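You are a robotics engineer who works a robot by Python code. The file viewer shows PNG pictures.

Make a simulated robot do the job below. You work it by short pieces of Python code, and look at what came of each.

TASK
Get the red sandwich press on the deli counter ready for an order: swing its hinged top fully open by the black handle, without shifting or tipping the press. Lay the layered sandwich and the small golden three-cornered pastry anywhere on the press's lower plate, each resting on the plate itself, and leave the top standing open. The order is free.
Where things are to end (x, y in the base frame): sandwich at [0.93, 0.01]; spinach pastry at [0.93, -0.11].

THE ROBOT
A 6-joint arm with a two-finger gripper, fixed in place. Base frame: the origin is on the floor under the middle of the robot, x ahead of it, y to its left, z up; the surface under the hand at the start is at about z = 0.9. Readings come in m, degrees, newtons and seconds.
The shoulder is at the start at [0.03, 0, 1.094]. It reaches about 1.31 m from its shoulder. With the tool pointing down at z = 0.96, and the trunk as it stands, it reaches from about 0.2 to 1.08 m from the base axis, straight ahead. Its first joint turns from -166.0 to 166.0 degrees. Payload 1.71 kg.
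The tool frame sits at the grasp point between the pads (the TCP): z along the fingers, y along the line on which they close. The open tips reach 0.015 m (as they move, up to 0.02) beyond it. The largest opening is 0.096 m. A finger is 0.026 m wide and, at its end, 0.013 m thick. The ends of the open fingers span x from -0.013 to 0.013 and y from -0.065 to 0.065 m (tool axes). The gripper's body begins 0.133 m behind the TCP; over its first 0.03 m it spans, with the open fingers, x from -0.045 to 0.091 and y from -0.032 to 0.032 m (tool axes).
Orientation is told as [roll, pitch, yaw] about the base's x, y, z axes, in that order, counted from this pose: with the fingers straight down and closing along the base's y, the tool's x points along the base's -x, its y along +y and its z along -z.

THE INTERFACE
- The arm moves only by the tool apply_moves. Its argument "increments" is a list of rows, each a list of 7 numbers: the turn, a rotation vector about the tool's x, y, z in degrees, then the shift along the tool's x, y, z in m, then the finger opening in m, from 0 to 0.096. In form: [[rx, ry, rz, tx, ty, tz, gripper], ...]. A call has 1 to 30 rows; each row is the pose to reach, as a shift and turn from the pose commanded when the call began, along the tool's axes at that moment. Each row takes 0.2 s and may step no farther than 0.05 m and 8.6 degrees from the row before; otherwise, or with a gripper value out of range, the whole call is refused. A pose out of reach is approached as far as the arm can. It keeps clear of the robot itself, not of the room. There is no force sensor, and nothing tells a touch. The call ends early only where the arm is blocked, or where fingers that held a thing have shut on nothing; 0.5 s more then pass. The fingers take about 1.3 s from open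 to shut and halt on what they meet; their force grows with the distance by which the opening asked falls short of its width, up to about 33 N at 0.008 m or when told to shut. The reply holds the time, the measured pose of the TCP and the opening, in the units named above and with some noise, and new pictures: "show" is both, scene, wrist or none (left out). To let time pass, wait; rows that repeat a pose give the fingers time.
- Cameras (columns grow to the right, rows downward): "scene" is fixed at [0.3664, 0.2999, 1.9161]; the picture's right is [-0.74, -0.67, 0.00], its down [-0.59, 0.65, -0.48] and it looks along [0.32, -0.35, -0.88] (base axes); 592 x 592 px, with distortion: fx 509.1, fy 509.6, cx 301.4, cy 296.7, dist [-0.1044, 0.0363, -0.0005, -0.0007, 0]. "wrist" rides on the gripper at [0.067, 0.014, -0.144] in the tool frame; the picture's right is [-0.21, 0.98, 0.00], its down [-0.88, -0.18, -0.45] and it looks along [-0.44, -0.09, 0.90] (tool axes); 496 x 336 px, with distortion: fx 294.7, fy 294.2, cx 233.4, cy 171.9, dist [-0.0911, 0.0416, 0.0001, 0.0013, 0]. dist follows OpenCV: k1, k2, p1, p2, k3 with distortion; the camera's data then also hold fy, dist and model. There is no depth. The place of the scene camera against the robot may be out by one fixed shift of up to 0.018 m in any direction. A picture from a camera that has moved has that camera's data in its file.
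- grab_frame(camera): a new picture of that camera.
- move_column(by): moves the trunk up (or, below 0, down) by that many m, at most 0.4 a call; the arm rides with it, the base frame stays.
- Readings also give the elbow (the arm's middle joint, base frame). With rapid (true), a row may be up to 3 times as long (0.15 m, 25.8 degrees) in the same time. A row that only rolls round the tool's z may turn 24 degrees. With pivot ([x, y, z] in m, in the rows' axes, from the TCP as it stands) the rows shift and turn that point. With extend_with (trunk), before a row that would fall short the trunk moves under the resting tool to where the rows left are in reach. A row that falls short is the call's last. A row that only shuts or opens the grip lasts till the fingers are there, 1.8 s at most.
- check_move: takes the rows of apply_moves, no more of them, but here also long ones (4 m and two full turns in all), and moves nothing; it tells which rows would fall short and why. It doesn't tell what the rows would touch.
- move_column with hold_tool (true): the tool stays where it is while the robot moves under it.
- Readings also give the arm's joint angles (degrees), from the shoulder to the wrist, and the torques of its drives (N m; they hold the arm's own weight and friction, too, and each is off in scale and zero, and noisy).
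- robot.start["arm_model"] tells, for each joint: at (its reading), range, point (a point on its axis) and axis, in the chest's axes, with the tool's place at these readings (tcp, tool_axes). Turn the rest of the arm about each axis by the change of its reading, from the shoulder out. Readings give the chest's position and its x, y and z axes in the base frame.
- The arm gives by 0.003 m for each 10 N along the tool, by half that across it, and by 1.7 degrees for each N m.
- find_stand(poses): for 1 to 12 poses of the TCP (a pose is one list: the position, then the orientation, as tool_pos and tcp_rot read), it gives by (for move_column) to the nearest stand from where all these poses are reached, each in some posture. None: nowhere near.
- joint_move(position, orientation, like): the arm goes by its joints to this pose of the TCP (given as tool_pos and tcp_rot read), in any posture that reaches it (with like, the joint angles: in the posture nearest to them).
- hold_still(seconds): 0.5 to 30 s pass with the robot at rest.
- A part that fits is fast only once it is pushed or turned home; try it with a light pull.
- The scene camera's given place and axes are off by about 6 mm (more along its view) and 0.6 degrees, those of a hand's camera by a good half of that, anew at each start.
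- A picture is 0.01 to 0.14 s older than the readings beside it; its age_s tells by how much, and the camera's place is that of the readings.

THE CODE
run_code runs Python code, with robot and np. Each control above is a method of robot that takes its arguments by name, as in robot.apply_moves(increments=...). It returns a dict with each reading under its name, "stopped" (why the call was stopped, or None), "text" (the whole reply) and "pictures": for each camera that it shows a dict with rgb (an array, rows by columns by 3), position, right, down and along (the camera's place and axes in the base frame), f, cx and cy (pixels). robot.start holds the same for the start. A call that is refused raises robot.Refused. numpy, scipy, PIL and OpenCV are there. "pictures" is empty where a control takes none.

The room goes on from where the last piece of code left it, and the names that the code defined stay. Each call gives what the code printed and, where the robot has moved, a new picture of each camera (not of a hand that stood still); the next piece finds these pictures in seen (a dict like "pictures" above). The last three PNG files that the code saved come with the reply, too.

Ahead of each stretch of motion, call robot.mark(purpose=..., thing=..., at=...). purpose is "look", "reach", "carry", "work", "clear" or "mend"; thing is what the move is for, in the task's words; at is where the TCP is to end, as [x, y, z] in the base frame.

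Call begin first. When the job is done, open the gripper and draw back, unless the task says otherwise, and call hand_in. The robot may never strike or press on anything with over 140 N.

Request:
begin()

```text
The code runs in /workdir/runs/start0.
t: 0.0
tool_pos: [0.4578, -0.2139, 1.4143]
tcp_rot: [-0.2, 0.1, 0.0]
opening: 0.0959
joint angles: [27.8, -11.3, 0.0, 78.8, 0.3, 89.2, -27.8]
joint torques: [1.17, -16.64, 3.64, -24.36, 0.01, 0.16, 0.11]
elbow: [-0.0554, 0.0458, 1.5863]
trunk travel left (down, up): [-0.261, 0.129]
chest position: [0.0166, -0.001, 1.0949]
chest axes: [[0.9999, 0.0, -0.0156], [0.0, 1.0, 0.0], [0.0156, 0.0, 0.9999]]
at 0 s; pictures: scene, wrist
```

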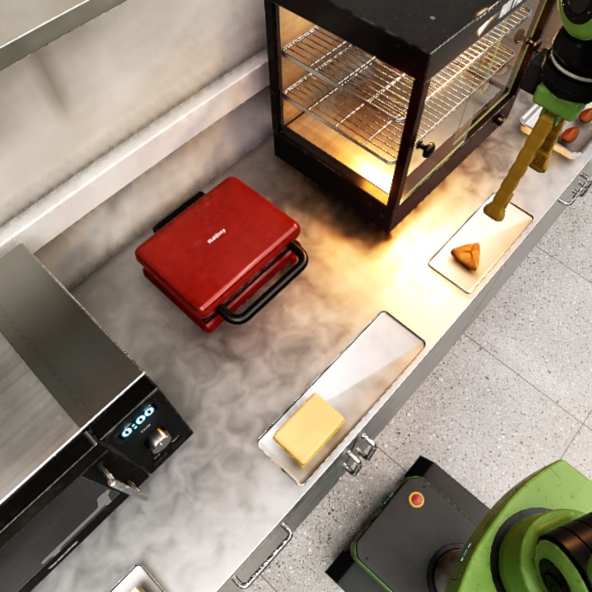

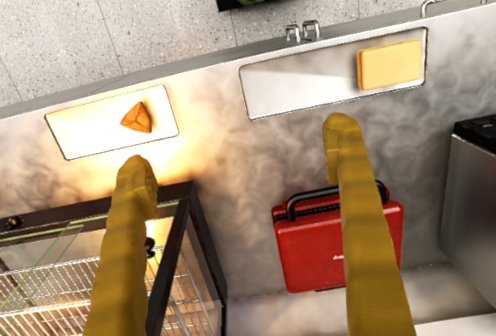

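```python
import numpy as np, cv2
from PIL import Image
s=robot.start
for k,v in s.items():
    if k!='pictures': print(k, v)
for c,p in s['pictures'].items():
    print(c,{k:(v if k!='rgb' else v.shape) for k,v in p.items()})
P0=s['pictures']
def crop(p,box,scale,name,grid=None):
    rgb=p['rgb'] if isinstance(p,dict) else p
    x0,y0,x1,y1=box
    im=cv2.resize(np.ascontiguousarray(rgb[y0:y1,x0:x1]).astype(np.uint8),None,fx=scale,fy=scale,interpolation=cv2.INTER_CUBIC)
    if grid:
        for x in range((x0//grid+1)*grid,x1,grid):
            X=int((x-x0+0.5)*scale); cv2.line(im,(X,0),(X,8),(0,255,255),1); cv2.putText(im,str(x),(X-12,20),0,0.4,(0,255,255),1)
        for y in range((y0//grid+1)*grid,y1,grid):
            Y=int((y-y0+0.5)*scale); cv2.line(im,(0,Y),(8,Y),(0,255,255),1); cv2.putText(im,str(y),(10,Y+4),0,0.4,(0,255,255),1)
    Image.fromarray(im).save(name)
    return im
crop(P0['scene'],(120,160,320,350),5,'a.png',20)
crop(P0['wrist'],(250,160,430,310),6,'b.png',20)
crop(P0['scene'],(0,0,592,592),2,'c.png',50)
```

```text
stopped None
text t: 0.0
tool_pos: [0.4578, -0.2139, 1.4143]
tcp_rot: [-0.2, 0.1, 0.0]
opening: 0.0959
joint angles: [27.8, -11.3, 0.0, 78.8, 0.3, 89.2, -27.8]
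joint torques: [1.17, -16.64, 3.64, -24.36, 0.01, 0.16, 0.11]
elbow: [-0.0554, 0.0458, 1.5863]
trunk travel left (down, up): [-0.261, 0.129]
chest position: [0.0166, -0.001, 1.0949]
chest axes: [[0.9999, 0.0, -0.0156], [0.0, 1.0, 0.0], [0.0156, 0.0, 0.9999]]
t 0.0
tool_pos [0.4578, -0.2139, 1.4143]
tcp_rot [-0.2, 0.1, 0.0]
opening 0.0959
joint angles [27.8, -11.3, 0.0, 78.8, 0.3, 89.2, -27.8]
joint torques [1.17, -16.64, 3.64, -24.36, 0.01, 0.16, 0.11]
elbow [-0.0554, 0.0458, 1.5863]
trunk travel left (down, up) [-0.261, 0.129]
chest position [0.0166, -0.001, 1.0949]
chest axes [[0.9999, 0.0, -0.0156], [0.0, 1.0, 0.0], [0.0156, 0.0, 0.9999]]
arm_model {'at': [27.85, -11.27, 0.0, 78.81, 0.33, 89.24, -27.84], 'range': [[-164.0, 164.0], [-52.0, 84.0], [0.0, 0.0], [28.0, 167.0], [-164.0, 164.0], [-115.0, 115.0], [-172.0, 172.0]], 'point': [[0.0157, 0.0, -0.1774], [0.013, 0.0, 0.0006], [-0.0152, 0.0137, 0.1471], [-0.0809, 0.0456, 0.4888], [0.3173, -0.1656, 0.5844], [0.4058, -0.2123, 0.5858], [0.4077, -0.2124, 0.5208]], 'axis': [[0.0156, 0.0, -0.9999], [0.0, 0.0, 0.0], [0.0, 0.0, 0.0], [0.0, 0.0, 0.0], [0.8841, -0.4671, 0.0137], [0.467, 0.8842, 0.0131], [0.03, -0.001, -0.9996]], 'slides': [False, False, False, False, False, False, False], 'tcp': [0.4133, -0.2126, 0.3339], 'tool_axes': [[-0.9996, 0.0001, -0.03], [0.0001, 1.0, -0.001], [0.03, -0.001, -0.9996]]}
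scene {'position': array([0.3664, 0.2999, 1.9161]), 'right': array([-0.7408, -0.6718,  0.    ]), 'down': array([-0.5906,  0.6512, -0.4766]), 'along': array([ 0.3201, -0.353 , -0.8791]), 'f': 509.1, 'cx': 301.4, 'cy': 296.7, 'fy': 509.6, 'dist': array([-0.1044,  0.0363, -0.0005, -0.0007,  0.    ]), 'model': 'radial', 'age_s': 0.097, 'rgb': (592, 592, 3)}
wrist {'position': array([ 0.3889, -0.1983,  1.5586]), 'right': array([ 0.2064,  0.9784, -0.0019]), 'down': array([ 0.8768, -0.184 ,  0.4441]), 'along': array([ 0.4343, -0.0934, -0.896 ]), 'f': 294.7, 'cx': 233.4, 'cy': 171.9, 'fy': 294.2, 'dist': array([-0.0911,  0.0416,  0.0001,  0.0013,  0.    ]), 'model': 'radial', 'age_s': 0.091, 'rgb': (336, 496, 3)}
at 0 s; pictures: a.png, b.png, c.png
```

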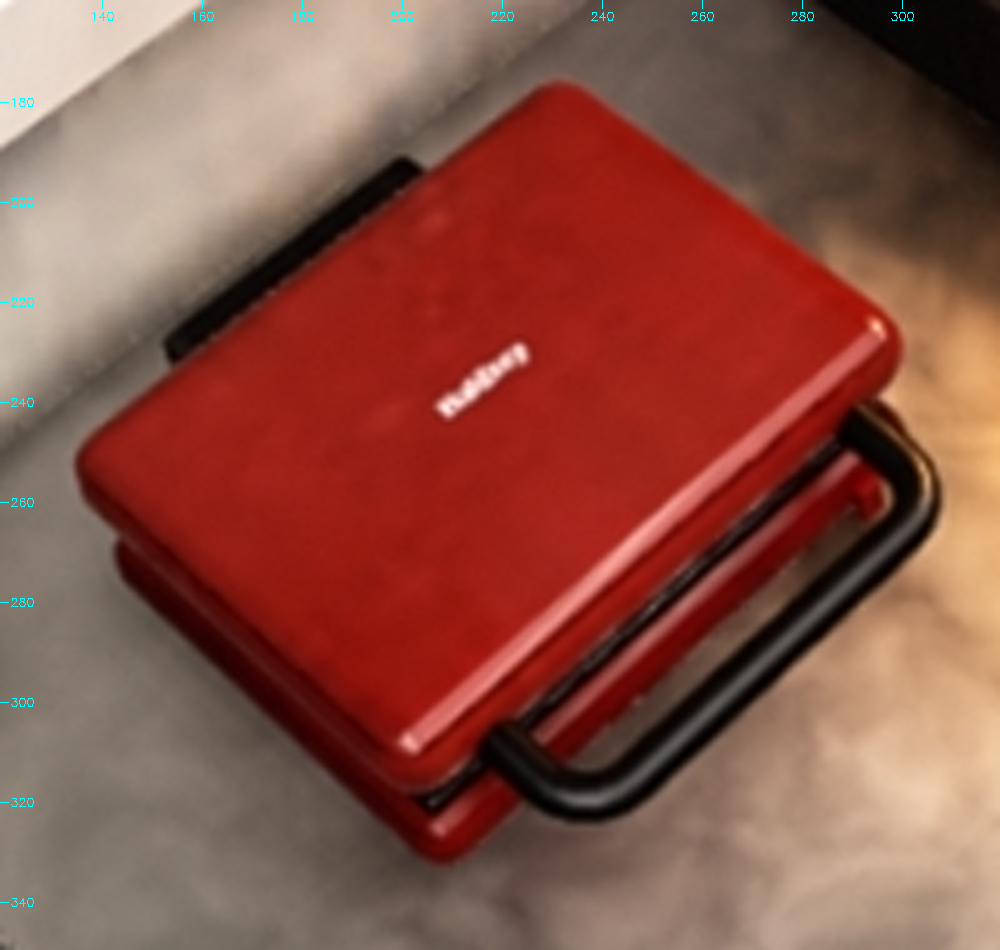

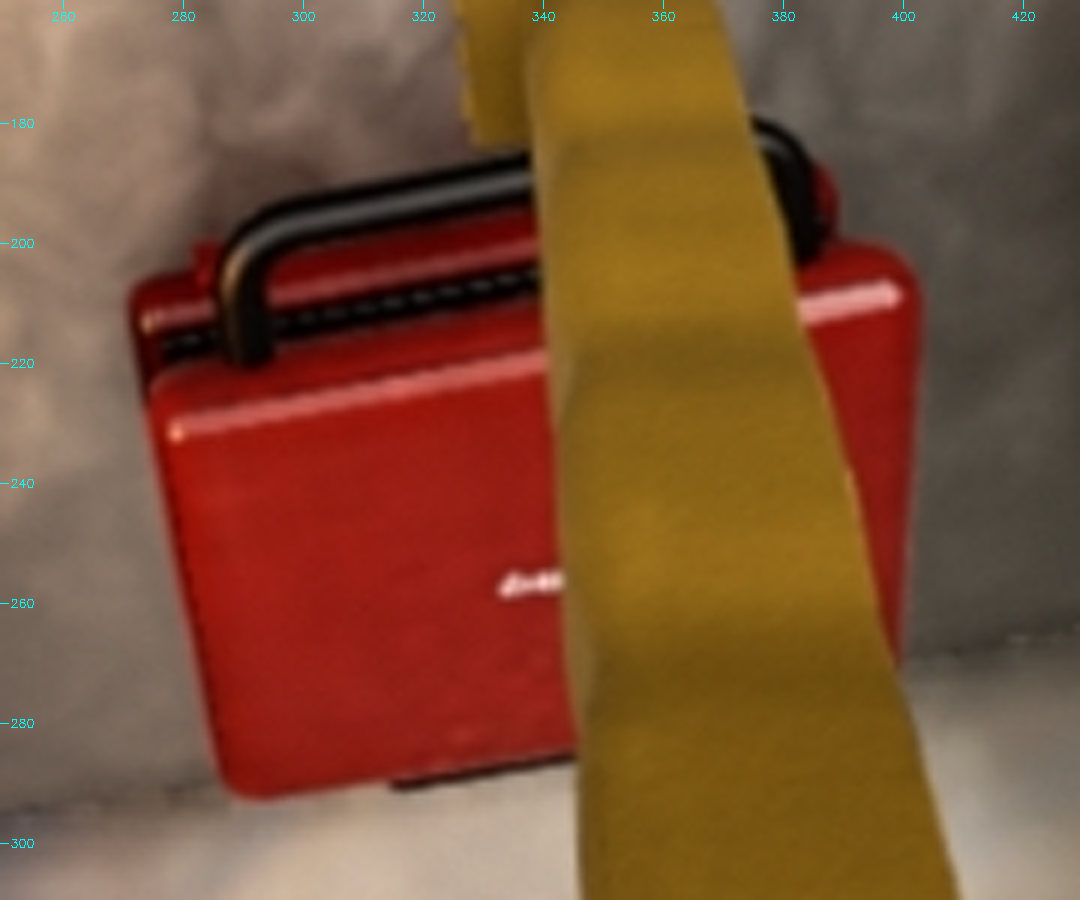

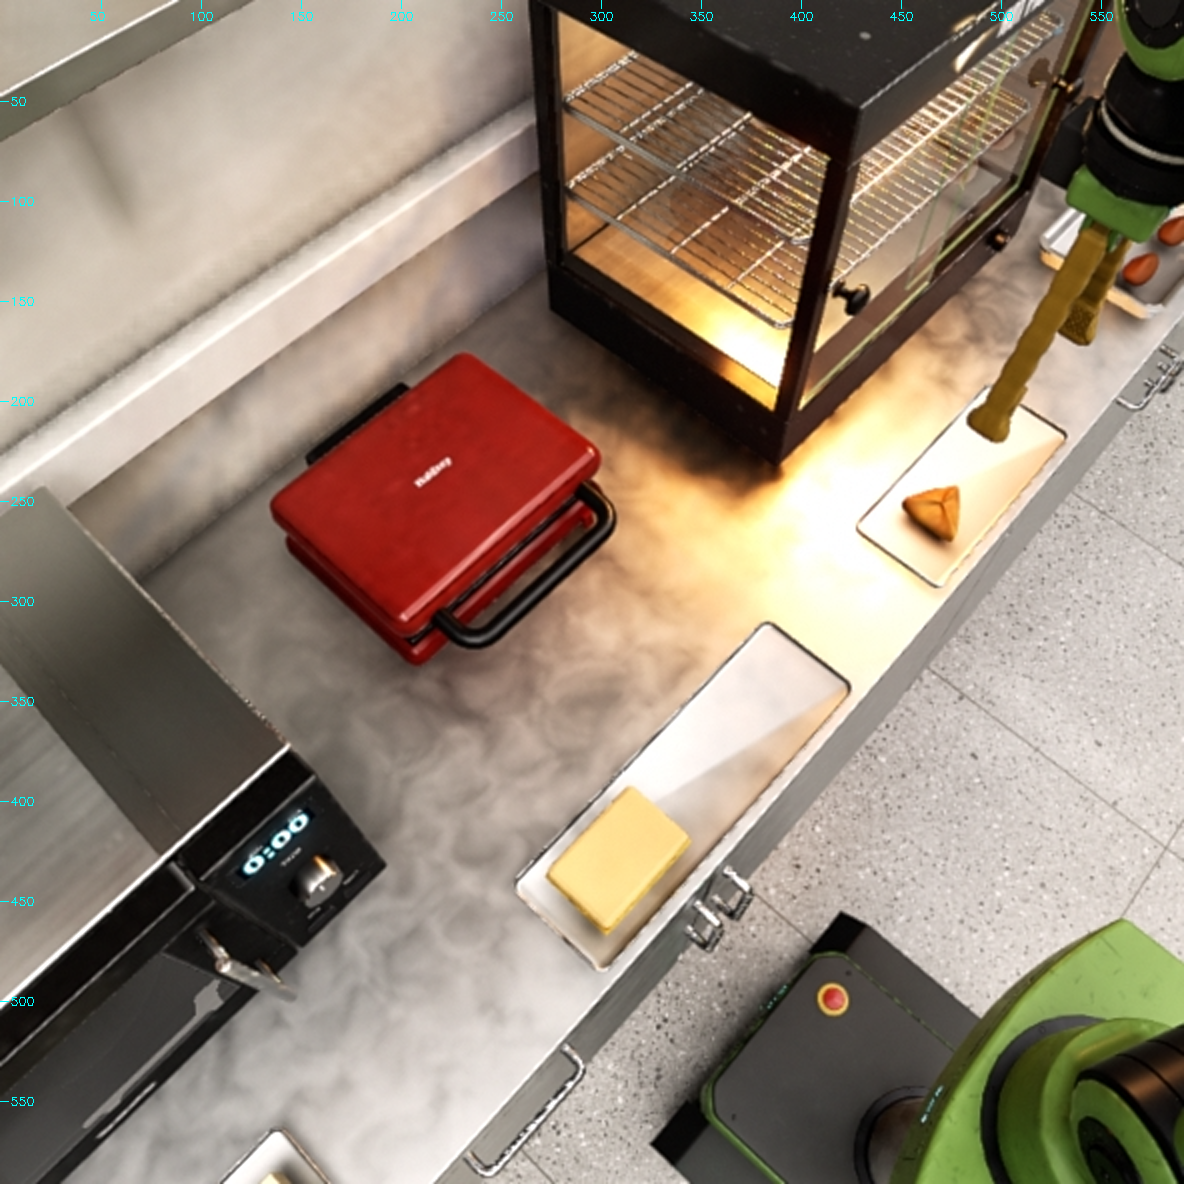

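```python
from scipy.spatial.transform import Rotation as Rot
def Kd(p): return np.array([[p['f'],0,p['cx']],[0,p['fy'],p['cy']],[0,0,1.]]), np.array(p['dist'],float)
def Rc(p): return np.array([p['right'],p['down'],p['along']],float)
def ray(p,uv):
    K,d=Kd(p)
    x=cv2.undistortPointsIter(np.array([[uv]],float),K,d,None,None,(3,100,1e-9))[0,0]
    v=Rc(p).T@np.array([x[0],x[1],1]); return np.array(p['position'],float), v/np.linalg.norm(v)
def onz(p,uv,z):
    o,v=ray(p,uv); return o+v*(z-o[2])/v[2]
def proj(p,X):
    K,d=Kd(p); X=np.atleast_2d(np.array(X,float))
    c=(X-p['position'])@Rc(p).T
    return cv2.projectPoints(c,np.zeros(3),np.zeros(3),K,d)[0][:,0]
def tri(*obs):
    A=np.zeros((3,3));b=np.zeros(3);rs=[]
    for p,uv in obs:
        o,v=ray(p,uv);M=np.eye(3)-np.outer(v,v);A+=M;b+=M@o;rs.append((o,M))
    X=np.linalg.solve(A,b)
    return X,[float(np.linalg.norm(M@(X-o))) for o,M in rs]
def avg(cam,n=8):
    ims=[];
    for i in range(n):
        p=robot.grab_frame(camera=cam)['pictures'][cam]; ims.append(p['rgb'].astype(float))
    p=dict(p); p['rgb']=np.clip(np.mean(ims,0)+.5,0,255).astype(np.uint8); return p
np.set_printoptions(precision=4,suppress=True)
S0=avg('scene');W0=avg('wrist')
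print(W0['position'],W0['along'])
crop(S0,(245,295,440,495),5,'a.png',20)
crop(W0,(225,10,445,130),5,'b.png',20)
a=crop(S0,(420,180,545,300),5,'c.png',20);b=crop(W0,(35,65,200,185),5,'c.png',20)
Image.fromarray(np.hstack([a,b])).save('c.png')
```

```text
[ 0.3889 -0.1983  1.5586] [ 0.4343 -0.0934 -0.896 ]
at 0 s; pictures: a.png, b.png, c.png
```

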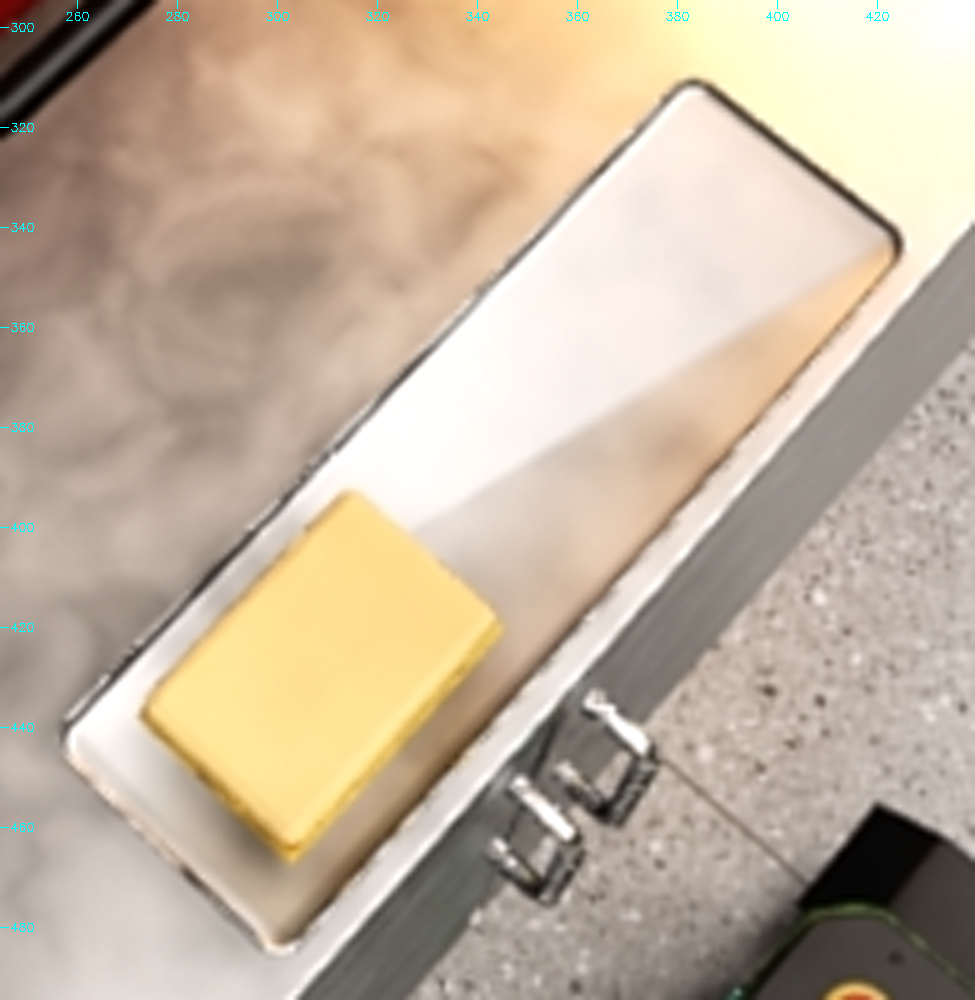

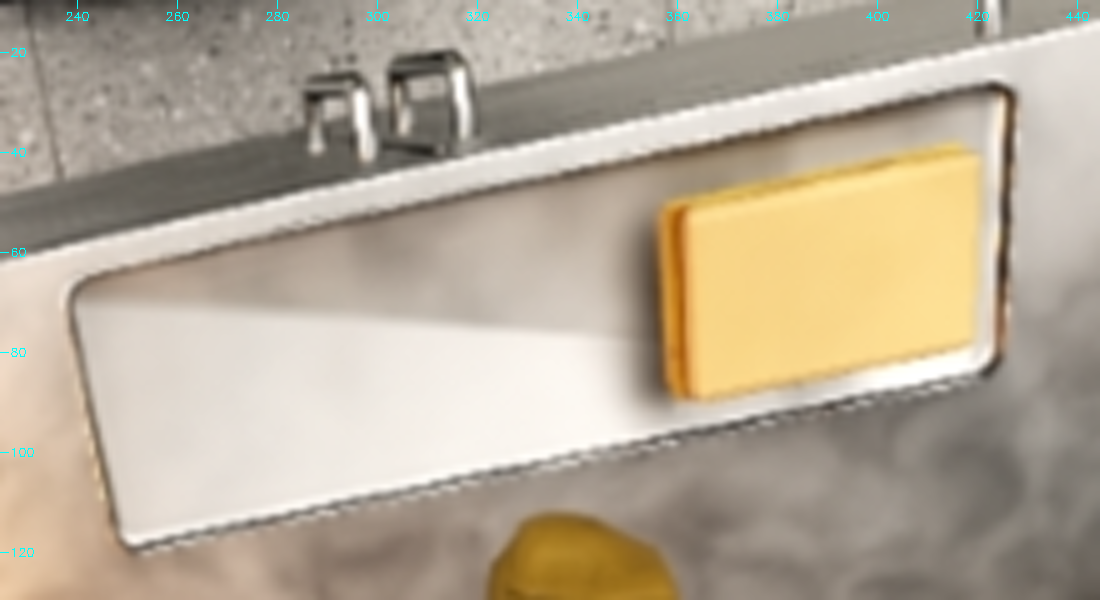

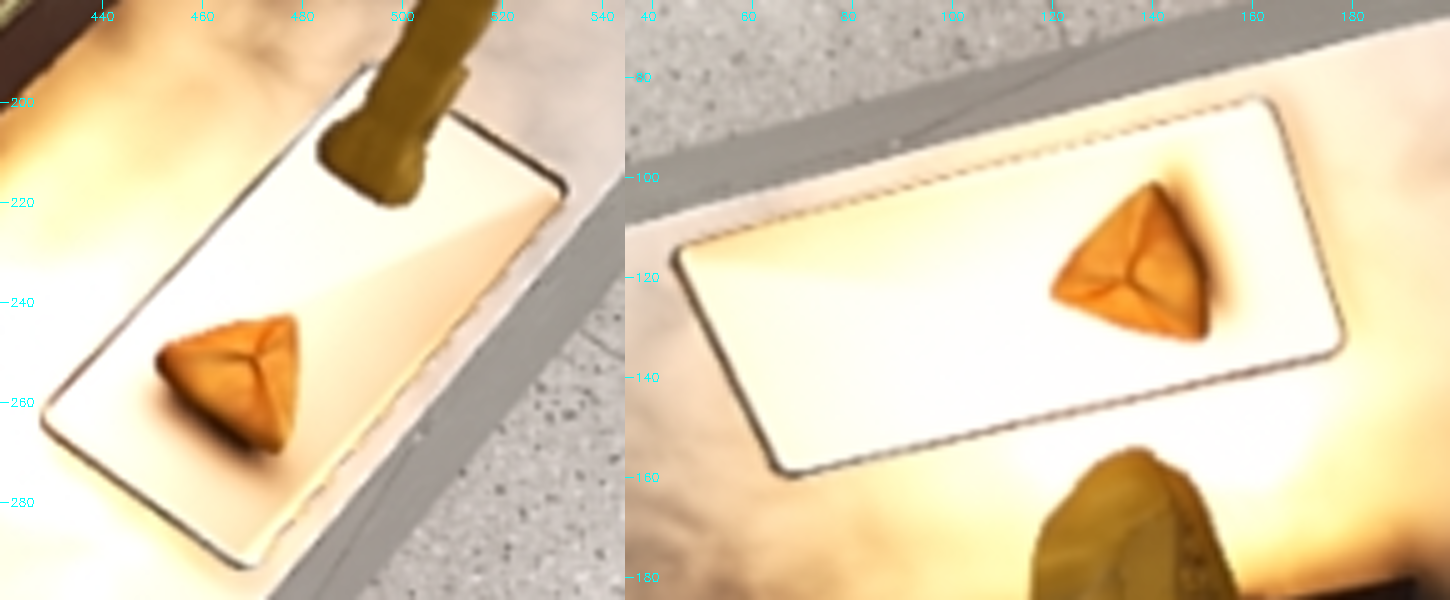

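```python
def cp(box,scale,X,Y): return (box[0]+X/scale-0.5, box[1]+Y/scale-0.5)
sa=lambda X,Y:cp((245,295),5,X,Y); wa=lambda X,Y:cp((225,10),5,X,Y)
sb=lambda X,Y:cp((420,180),5,X,Y); wb=lambda X,Y:cp((35,65),5,X-625,Y)
sc=lambda X,Y:cp((120,160),5,X,Y); wc=lambda X,Y:cp((250,160),6,X,Y)
pairs={
'tray1 far right':(sa(693,82),wa(124,545)),
'tray1 near right':(sa(900,243),wa(76,287)),
'tray1 near left':(sa(283,951),wa(1008,89)),
'tray1 far left':(sa(65,737),wa(993,370)),
'sand far right':(sa(350,491),wa(697,395)),
'sand near right':(sa(497,617),wa(686,212)),
'sand near left':(sa(290,848),wa(979,157)),
'sand far left':(sa(143,708),wa(973,343)),
'pastry top':(sb(253,358),wb(1127,281)),
'pastry c1':(sb(158,356),wb(1203,338)),
'pastry c2':(sb(293,316),wb(1052,293)),
'pastry c3':(sb(280,452),wb(1155,183)),
'tray2 far left':(sb(42,420),wb(1341,349)),
'tray2 near left':(sb(246,568),wb(1266,99)),
'tray2 near right':(sb(566,190),wb(677,253)),
'lid hl left':(sc(410,743),wc(893,293)),
'lid hl right':(sc(876,325),wc(177,432)),
'logo right':(sc(524,349),wc(502,586)),
'handle root right':(sc(856,421),wc(251,355)),
'handle root left':(sc(497,742),wc(808,252)),
'hinge bar right':(sc(405,158),wc(392,788)),
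'lid back right':(sc(557,84),wc(232,792)),
}
for k,(a,b) in pairs.items():
    X,e=tri((S0,a),(W0,b)); print(k,X,np.round(e,4))
print(proj(S0,[[0.4578,-0.2139+0.055,1.4143-0.015],[0.4578,-0.2139-0.055,1.4143-0.015]]))
print(robot.find_stand(poses=[[0.93,0.01,0.98,0,0,0]]))
```

```text
tray1 far right [ 0.5776 -0.2026  0.9052] [0.0024 0.0024]
tray1 near right [ 0.4625 -0.2019  0.9031] [0.0023 0.0023]
tray1 near left [0.4623 0.1949 0.8965] [0.0001 0.0001]
tray1 far left [0.5797 0.1929 0.9011] [0.0011 0.0011]
sand far right [0.5578 0.0485 0.9296] [0.0011 0.0011]
sand near right [0.4819 0.0474 0.9268] [0.0003 0.0003]
sand near left [0.483  0.1679 0.9247] [0.0001 0.0001]
sand far left [0.559  0.1674 0.9283] [0.0015 0.0015]
pastry top [ 0.5172 -0.4463  0.94  ] [0.0049 0.0049]
pastry c1 [ 0.553  -0.4263  0.9272] [0.0047 0.0047]
pastry c2 [ 0.5163 -0.4832  0.9353] [0.0046 0.0046]
pastry c3 [ 0.4828 -0.4296  0.9139] [0.0051 0.0051]
tray2 far left [ 0.5765 -0.371   0.9103] [0.0045 0.0045]
tray2 near left [ 0.4609 -0.3741  0.9013] [0.0042 0.0042]
tray2 near right [ 0.4589 -0.6471  0.9303] [0.0077 0.0077]
lid hl left [0.8245 0.0912 1.0107] [0.0024 0.0024]
lid hl right [ 0.8249 -0.1843  1.0151] [0.0008 0.0008]
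logo right [ 0.9226 -0.0673  1.0254] [0.0017 0.0017]
handle root right [ 0.8063 -0.1504  0.9981] [0.0003 0.0003]
handle root left [0.8059 0.0637 0.9988] [0.0011 0.0011]
hinge bar right [ 1.0595 -0.1158  1.0001] [0.0016 0.0016]
lid back right [ 1.0296 -0.1873  1.0136] [0.0013 0.0013]
[[487.8562 214.0299]
 [528.9551 167.563 ]]
{'stopped': None, 'text': 'by: 0.1', 'by': 0.1, 'pictures': {}}
at 0 s; pictures: scene, wrist
```

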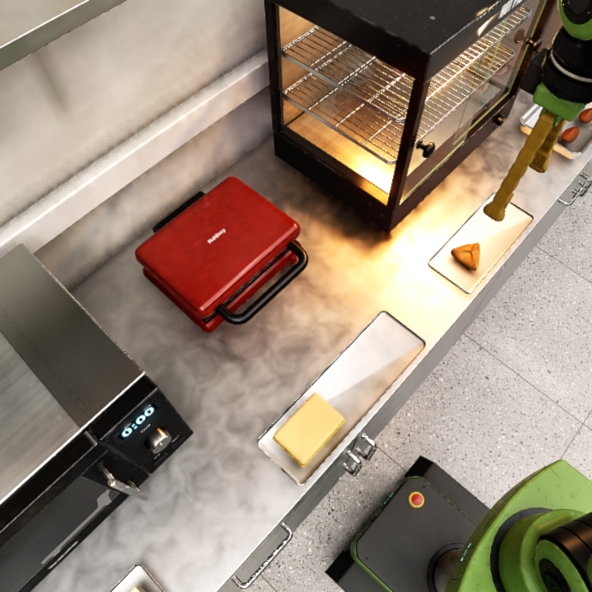

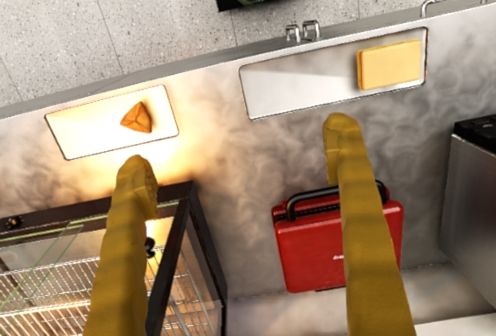

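```python
def onx(p,uv,x):
    o,v=ray(p,uv); return o+v*(x-o[0])/v[0]
def ony(p,uv,y):
    o,v=ray(p,uv); return o+v*(y-o[1])/v[1]
print('splash bottom',onz(S0,(73,288),0.9),onz(S0,(260,141),0.9),onz(W0,(255,294),0.9),onz(W0,(425,265),0.9))
xs=onz(S0,(73,288),0.9)[0]
print('splash top',onx(S0,(40,252),xs),onx(S0,(260,78),xs))
zt=onx(S0,(40,252),xs)[2]
print('wall',onz(S0,(10,238),zt),onz(S0,(260,54),zt))
for uv in [(0,70),(125,0),(0,48),(88,0)]:
    print(uv,[onx(S0,uv,x) for x in (0.9,1.0,1.1,1.2)])
print('warmer',onz(S0,(389,232),0.9),onz(S0,(275,154),0.9), onx(S0,(430,55),onz(S0,(389,232),0.9)[0]))
print('micro',onz(S0,(192,432),0.9),onx(S0,(145,372),onz(S0,(192,432),0.9)[0]))
# handle bar
for z in (0.99,1.0,1.01):
    print(z,onz(S0,sc(660,768),z),onz(S0,sc(880,560),z),onz(W0,wc(320,218),z),onz(W0,wc(520,180),z))
crop(S0,(120,160,320,350),5,'a.png',20)
g=dict(S0);g['rgb']=(255*(S0['rgb']/255.)**0.5).astype(np.uint8)
crop(g,(120,160,320,350),5,'a.png',20)
g=dict(W0);g['rgb']=(255*(W0['rgb']/255.)**0.5).astype(np.uint8)
crop(g,(250,160,430,310),6,'b.png',20)
crop(W0,(0,0,496,336),2,'c.png',50)
```

```text
splash bottom [1.1472 0.2335 0.9   ] [ 1.148  -0.3924  0.9   ] [ 1.1497 -0.2897  0.9   ] [1.1437 0.2447 0.9   ]
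splash top [1.1472 0.2411 1.061 ] [ 1.1472 -0.4108  1.0973]
wall [1.2275 0.2653 1.061 ] [ 1.2512 -0.5124  1.061 ]
(0, 70) [array([0.9   , 0.1789, 1.5846]), array([1.    , 0.1563, 1.5225]), array([1.1   , 0.1336, 1.4604]), array([1.2   , 0.1109, 1.3983])]
(125, 0) [array([0.9   , 0.0147, 1.5837]), array([ 1.    , -0.0387,  1.5214]), array([ 1.1   , -0.0922,  1.4592]), array([ 1.2   , -0.1456,  1.3969])]
(0, 48) [array([0.9   , 0.1678, 1.6044]), array([1.   , 0.143, 1.546]), array([1.1   , 0.1182, 1.4876]), array([1.2   , 0.0935, 1.4292])]
(88, 0) [array([0.9   , 0.0583, 1.6039]), array([1.    , 0.013 , 1.5454]), array([ 1.1   , -0.0323,  1.4869]), array([ 1.2   , -0.0775,  1.4284])]
warmer [ 0.6983 -0.3858  0.9   ] [ 1.0835 -0.3848  0.9   ] [ 0.6983 -0.3755  1.3997]
micro [0.6917 0.2677 0.9   ] [0.6917 0.2669 1.2469]
0.99 [0.7534 0.0244 0.99  ] [ 0.7538 -0.1087  0.99  ] [ 0.7557 -0.1169  0.99  ] [ 0.7549 -0.0414  0.99  ]
1.0 [0.7492 0.0274 1.    ] [ 0.7496 -0.1042  1.    ] [ 0.7492 -0.1183  1.    ] [ 0.7485 -0.0442  1.    ]
1.01 [0.745  0.0303 1.01  ] [ 0.7455 -0.0998  1.01  ] [ 0.7428 -0.1198  1.01  ] [ 0.7421 -0.047   1.01  ]
at 0 s; pictures: a.png, b.png, c.png
```

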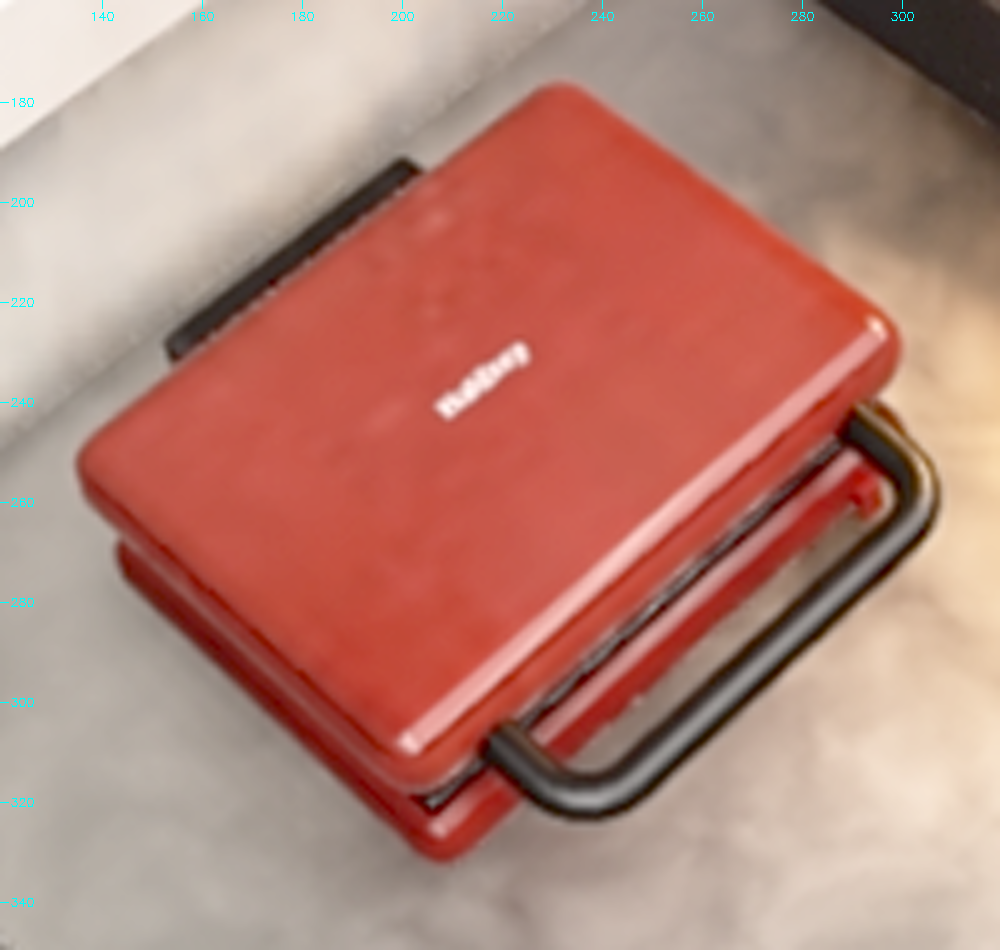

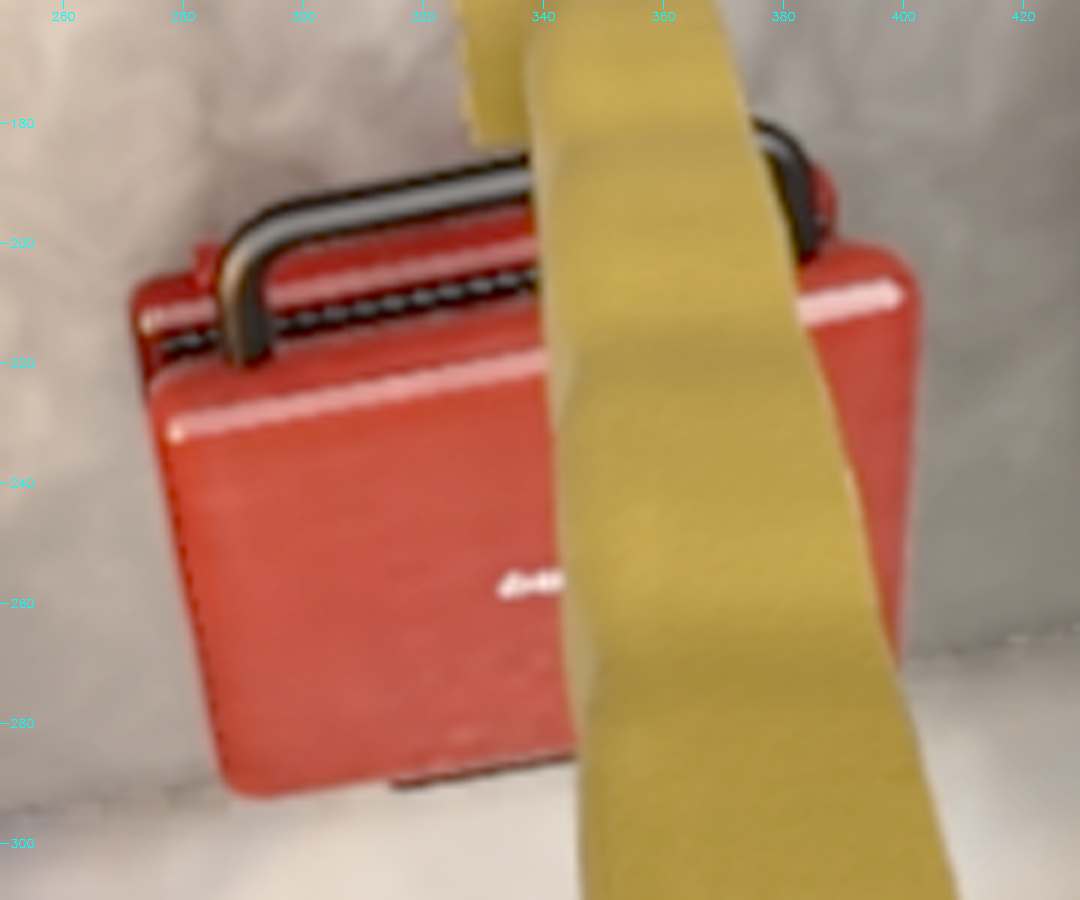

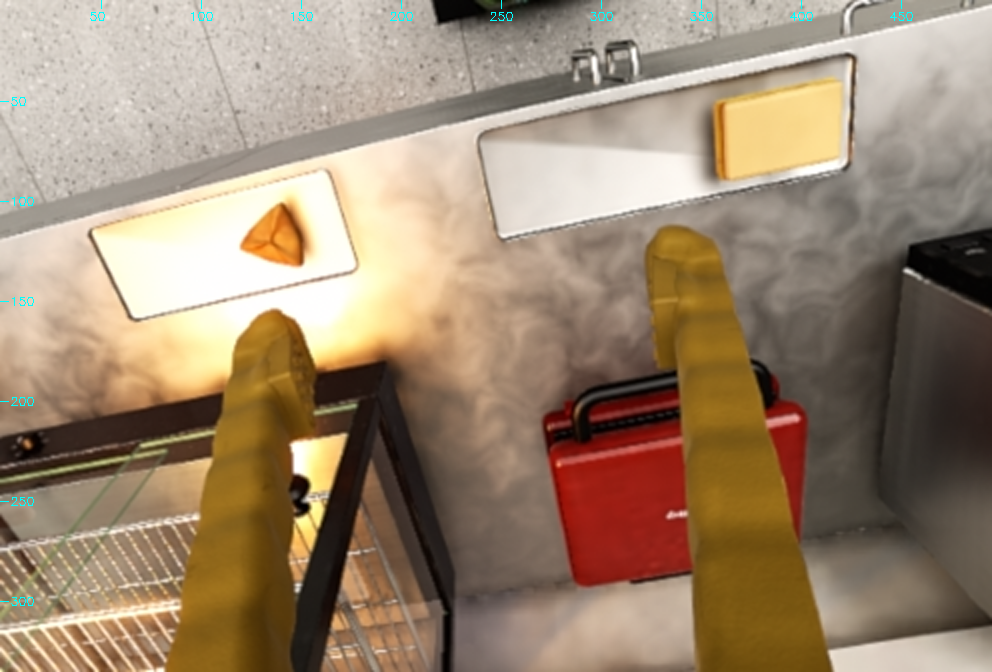

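```python
from scipy.spatial.transform import Slerp
R0=np.diag([-1.,1,-1])
def Rrpy(rpy): return Rot.from_euler('xyz',rpy,degrees=True).as_matrix()@R0
def rpyR(R): return Rot.from_matrix(R@R0).as_euler('xyz',degrees=True)
def Rh(alpha,yaw=90): return Rot.from_euler('y',-(90-alpha),degrees=True).as_matrix()@Rrpy([0,0,yaw])
cmd={'p':np.array(s['tool_pos']),'R':Rrpy([-0.1,0.05,0]),'g':0.096}
def rows_of(poses,c=None):
    c=c or cmd; out=[]
    for p,R,g in poses:
        out.append([*Rot.from_matrix(c['R'].T@R).as_rotvec(degrees=True),*(c['R'].T@(np.array(p)-c['p'])),float(g)])
    return [[float(x) for x in r] for r in out]
def timed(fn,vmax=0.042,wmax=7.5,acc=0.014,wacc=2.6,N=600):
    """sample fn(u)->(p,R,g), u in 0..1, with smooth start and stop"""
    us=np.linspace(0,1,N+1);Q=[fn(u) for u in us]
    d=np.array([max(np.linalg.norm(Q[i+1][0]-Q[i][0])/vmax,np.degrees(Rot.from_matrix(Q[i][1].T@Q[i+1][1]).magnitude())/wmax,1e-6) for i in range(N)])
    L=np.r_[0,np.cumsum(d)];a=acc/vmax
    m=(L[1:]+L[:-1])/2
    v=np.minimum(1,np.sqrt(2*a*np.minimum(m,L[-1]-m)))
    T=np.r_[0,np.cumsum(d/v)];n=int(np.ceil(T[-1]))
    return [fn(np.interp(t,T,us)) for t in np.linspace(0,T[-1],n+1)[1:]]
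def bez(P,u):
    P=np.array(P,float)
    while len(P)>1: P=P[:-1]*(1-u)+P[1:]*u
    return P[0]
def ss(u,a=0,b=1):
    x=np.clip((u-a)/(b-a),0,1); return x*x*(3-2*x)
def curve(ctrl,R1,g1,ur=(0,1),ug=(0,1),c=None):
    c=c or cmd; p0,Ra,g0=c['p'].copy(),c['R'].copy(),c['g']
    sl=Slerp([0,1],Rot.from_matrix([Ra,R1]))
    return lambda u:(bez([p0]+list(ctrl),u),sl(ss(u,*ur)).as_matrix(),g0+(g1-g0)*ss(u,*ug))
log=[]
def go(poses):
    r=None
    for i in range(0,len(poses),30):
        ch=poses[i:i+30]
        r=robot.apply_moves(increments=rows_of(ch))
        cmd.update(p=np.array(ch[-1][0],float),R=ch[-1][1],g=ch[-1][2]); log.append(r)
        if r['stopped']: print('STOPPED',r['stopped']); break
    print(r['text']); print('cmd',cmd['p'],rpyR(cmd['R']),'err',np.array(r['tool_pos'])-cmd['p'],Rot.from_matrix(Rrpy(r['tcp_rot'])@cmd['R'].T).as_rotvec(degrees=True))
    return r
bar=np.array([0.750,-0.044,0.998]); hinge=np.array([1.048,-0.044,0.98])
def barat(th,h=None,b=None):
    h=hinge if h is None else h; b=bar if b is None else b
    return h+Rot.from_euler('y',th,degrees=True).apply(b-h)
Rg=Rh(55); pre=bar-0.075*Rg[:,2]
ap=timed(curve([cmd['p']+[0.05,0.10,-0.10],pre-0.12*Rg[:,2],pre],Rg,0.046,ur=(0,0.95),ug=(0.1,0.8)))
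print(len(ap)); print(robot.check_move(increments=rows_of(ap))['text'])
test=ap[3::4]+[ap[-1],(bar,Rg,0.04)]+[(barat(t),Rh(55-10*t/110),0.03) for t in range(10,111,10)]+[(np.array([0.9,-0.04,1.3]),Rh(60),0.05),(np.array([0.52,0.11,0.92]),Rh(90),0.05),(np.array([0.7,0.05,1.05]),Rh(90),0.05),(np.array([0.93,0.01,0.98]),Rh(90),0.05)]
print(robot.check_move(increments=rows_of(test)))
```

```text
18
every row is in reach
{'stopped': None, 'text': 'every row is in reach', 'every row is in reach': '', 'pictures': {}}
at 0 s; pictures: scene, wrist
```

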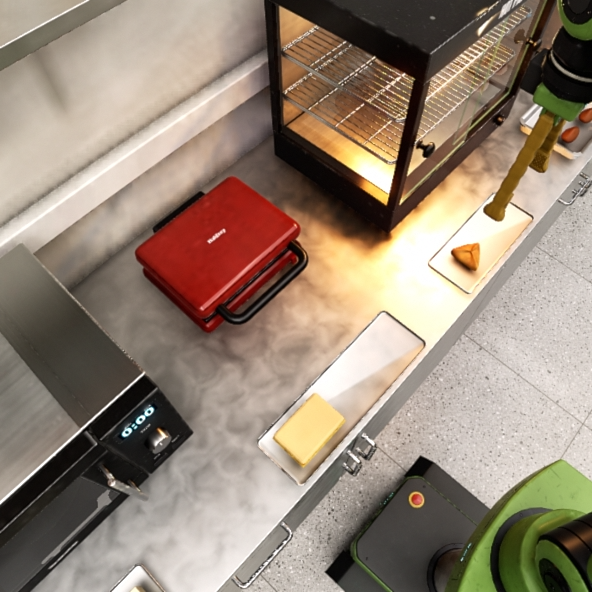

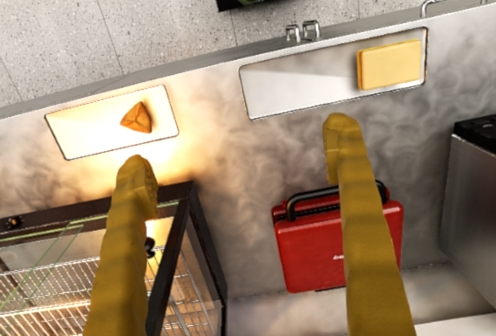

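```python
robot.mark(purpose="reach",thing="black handle of the sandwich press",at=[float(x) for x in bar])
r=go(ap)
S1=avg('scene');W1=avg('wrist')
crop(W1,(0,0,496,336),3,'a.png',20)
crop(S1,(120,140,420,380),4,'b.png',20)
```

```text
t: 4.7
tool_pos: [0.705, -0.0421, 1.0601]
tcp_rot: [-35.0, 0.2, 89.9]
opening: 0.0469
joint angles: [4.7, 8.5, 0.0, 132.6, 3.2, 54.3, -95.7]
joint torques: [1.41, -27.58, 3.21, -20.22, 0.09, -0.51, 0.05]
elbow: [0.1005, -0.0068, 1.5861]
joints allow a turn about the tool's z of: [260.0, -70.0]
trunk travel left (down, up): [-0.261, 0.129]
chest position: [0.0165, -0.001, 1.0949]
chest axes: [[0.9999, 0.0, -0.0154], [0.0, 1.0, 0.0], [0.0154, 0.0, 0.9999]]
cmd [ 0.707  -0.044   1.0594] [-35.  -0.  90.] err [-0.002   0.0019  0.0007] [-0.2     0.0002 -0.1   ]
at 5 s; pictures: scene, wrist, a.png, b.png
```

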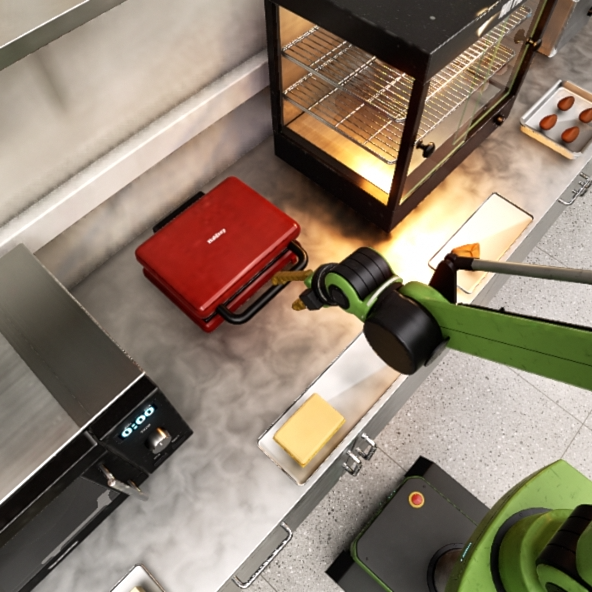

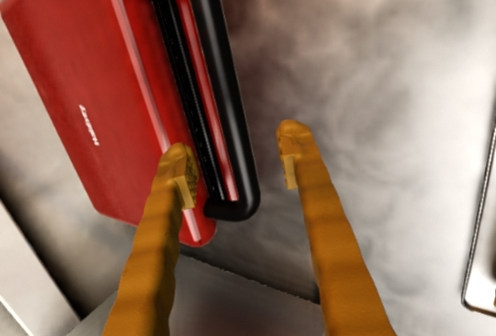

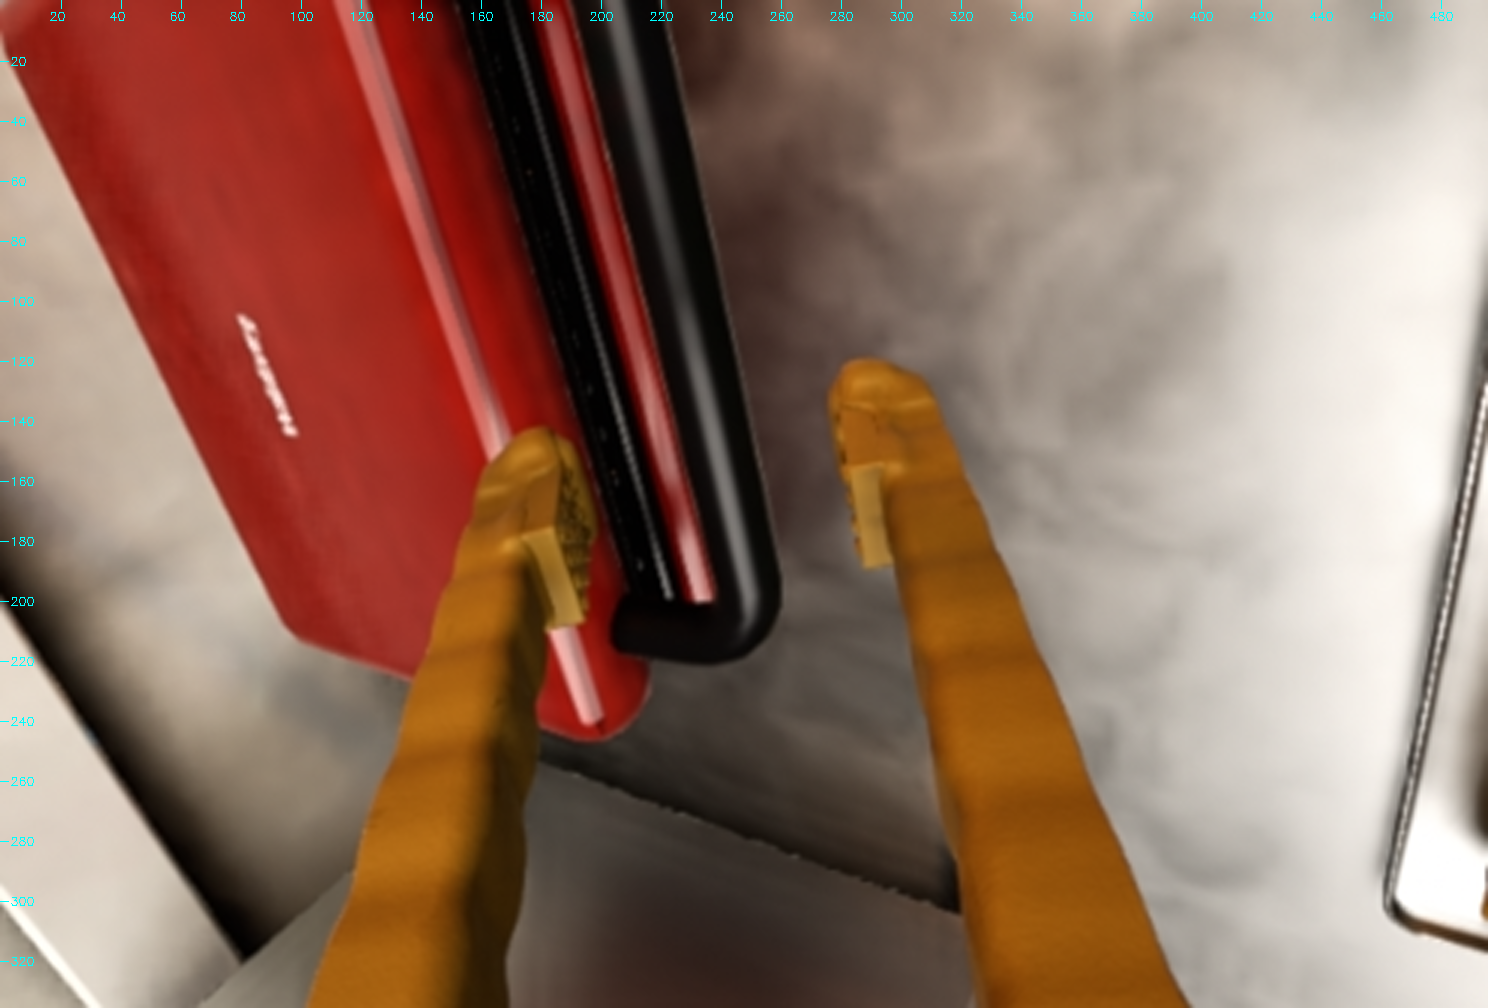

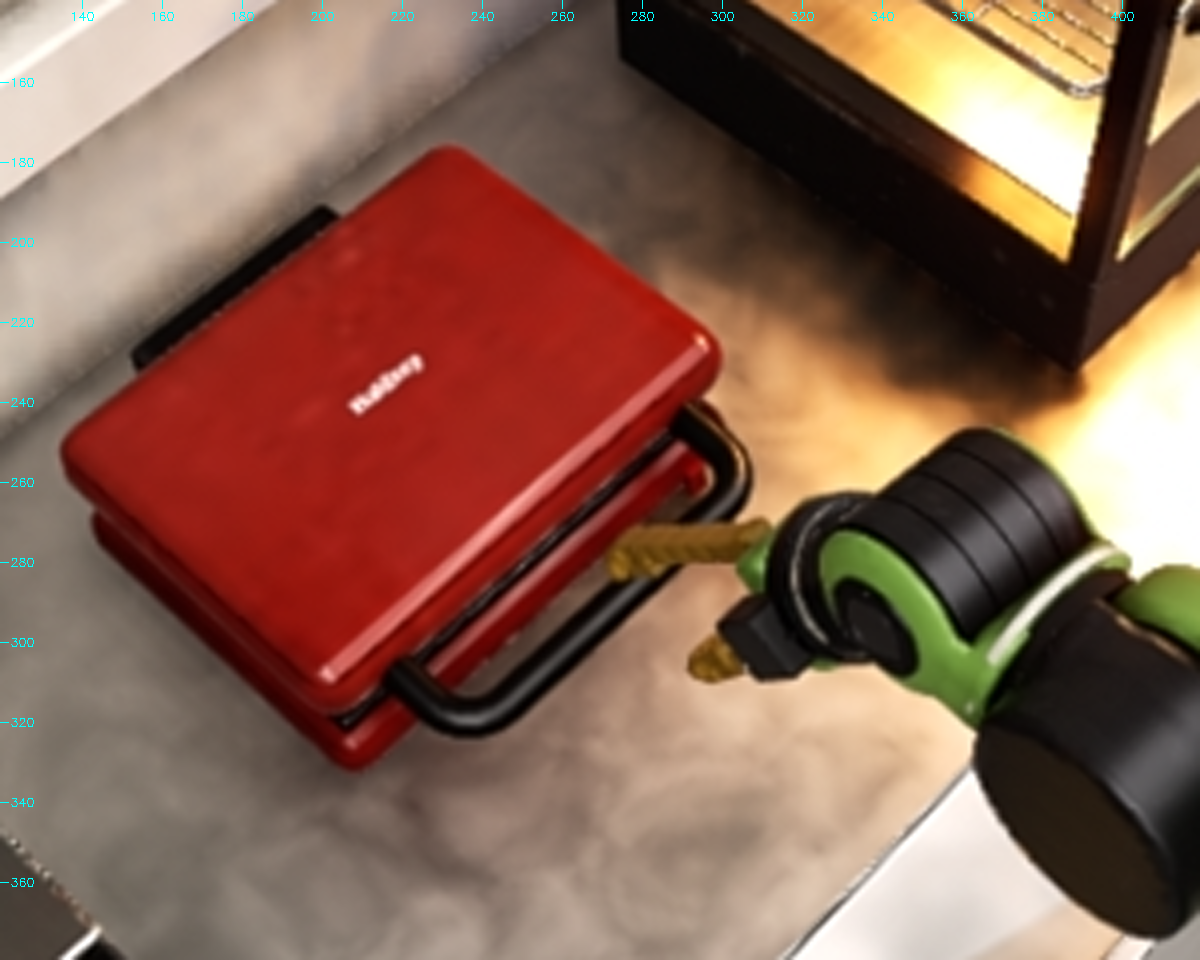

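```python
def meas(n=8):
    rs=[robot.grab_frame(camera='wrist') for i in range(n)]
    return rs
rr=meas(2); print(rr[0].keys(), rr[0]['text'],[x['pictures']['wrist']['position'] for x in rr])
def toolpose(r): return np.array(r['tool_pos']),Rrpy(r['tcp_rot']),r['opening']
T0=toolpose(s);T1=toolpose(r)
for T,W in((T0,W0),(T1,W1)):
    print(T[1].T@(W['position']-T[0]),Rc(W)@T[1])
def overlay(p,box,scale,lines,gamma=1,grid=10):
    g=(255*(p['rgb']/255.)**gamma).astype(np.uint8)
    im=crop(g,box,scale,'/tmp/x.png',grid)
    for L in lines:
        uv=(proj(p,L)-np.array(box[:2])+.5)*scale
        if len(uv)==1: cv2.circle(im,tuple(int(x) for x in uv[0]),3,(0,255,0),1)
        else: cv2.polylines(im,[(uv*8).astype(np.int32)],False,(0,255,0),1,cv2.LINE_AA,3)
    return im
def padlines(T):
    p,R,g=T;out=[]
    for sg in(1,-1):
        for y in (g/2,g/2+0.013):
            out.append([p+R@np.array([x,sg*y,z]) for x,z in[(-.013,-.015),(.013,-.015),(.013,.015),(-.013,.015),(-.013,-.015)]])
    return out
a=overlay(S0,(470,130,570,230),7,padlines(T0));b=overlay(S1,(245,240,345,340),7,padlines(T1))
Image.fromarray(np.hstack([a,b])).save('a.png')
a=overlay(W0,(100,100,390,235),5,padlines(T0));b=overlay(W1,(100,100,390,235),5,padlines(T1))
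Image.fromarray(np.vstack([a,b])).save('b.png')
a=crop(S0,(196,215,236,255),14,'/tmp/x.png',5);b=crop(W1,(55,90,125,160),8,'/tmp/x.png',10);c=crop(W0,(325,237,355,277),14,'/tmp/x.png',5)
Image.fromarray(np.hstack([a,b,c])).save('c.png')
```

```text
dict_keys(['stopped', 'text', 'taken', 'pictures']) taken [array([ 0.6104, -0.1101,  1.1714]), array([ 0.6104, -0.1101,  1.1714])]
[ 0.0692  0.0151 -0.1442] [[-0.2064  0.9784 -0.0019]
 [-0.876  -0.1856 -0.445 ]
 [-0.4359 -0.0903  0.8956]]
[ 0.0686  0.0137 -0.1452] [[-0.2065  0.9784 -0.0026]
 [-0.876  -0.1861 -0.445 ]
 [-0.4359 -0.0896  0.8955]]
at 5 s; pictures: b.png, x.png, c.png
```

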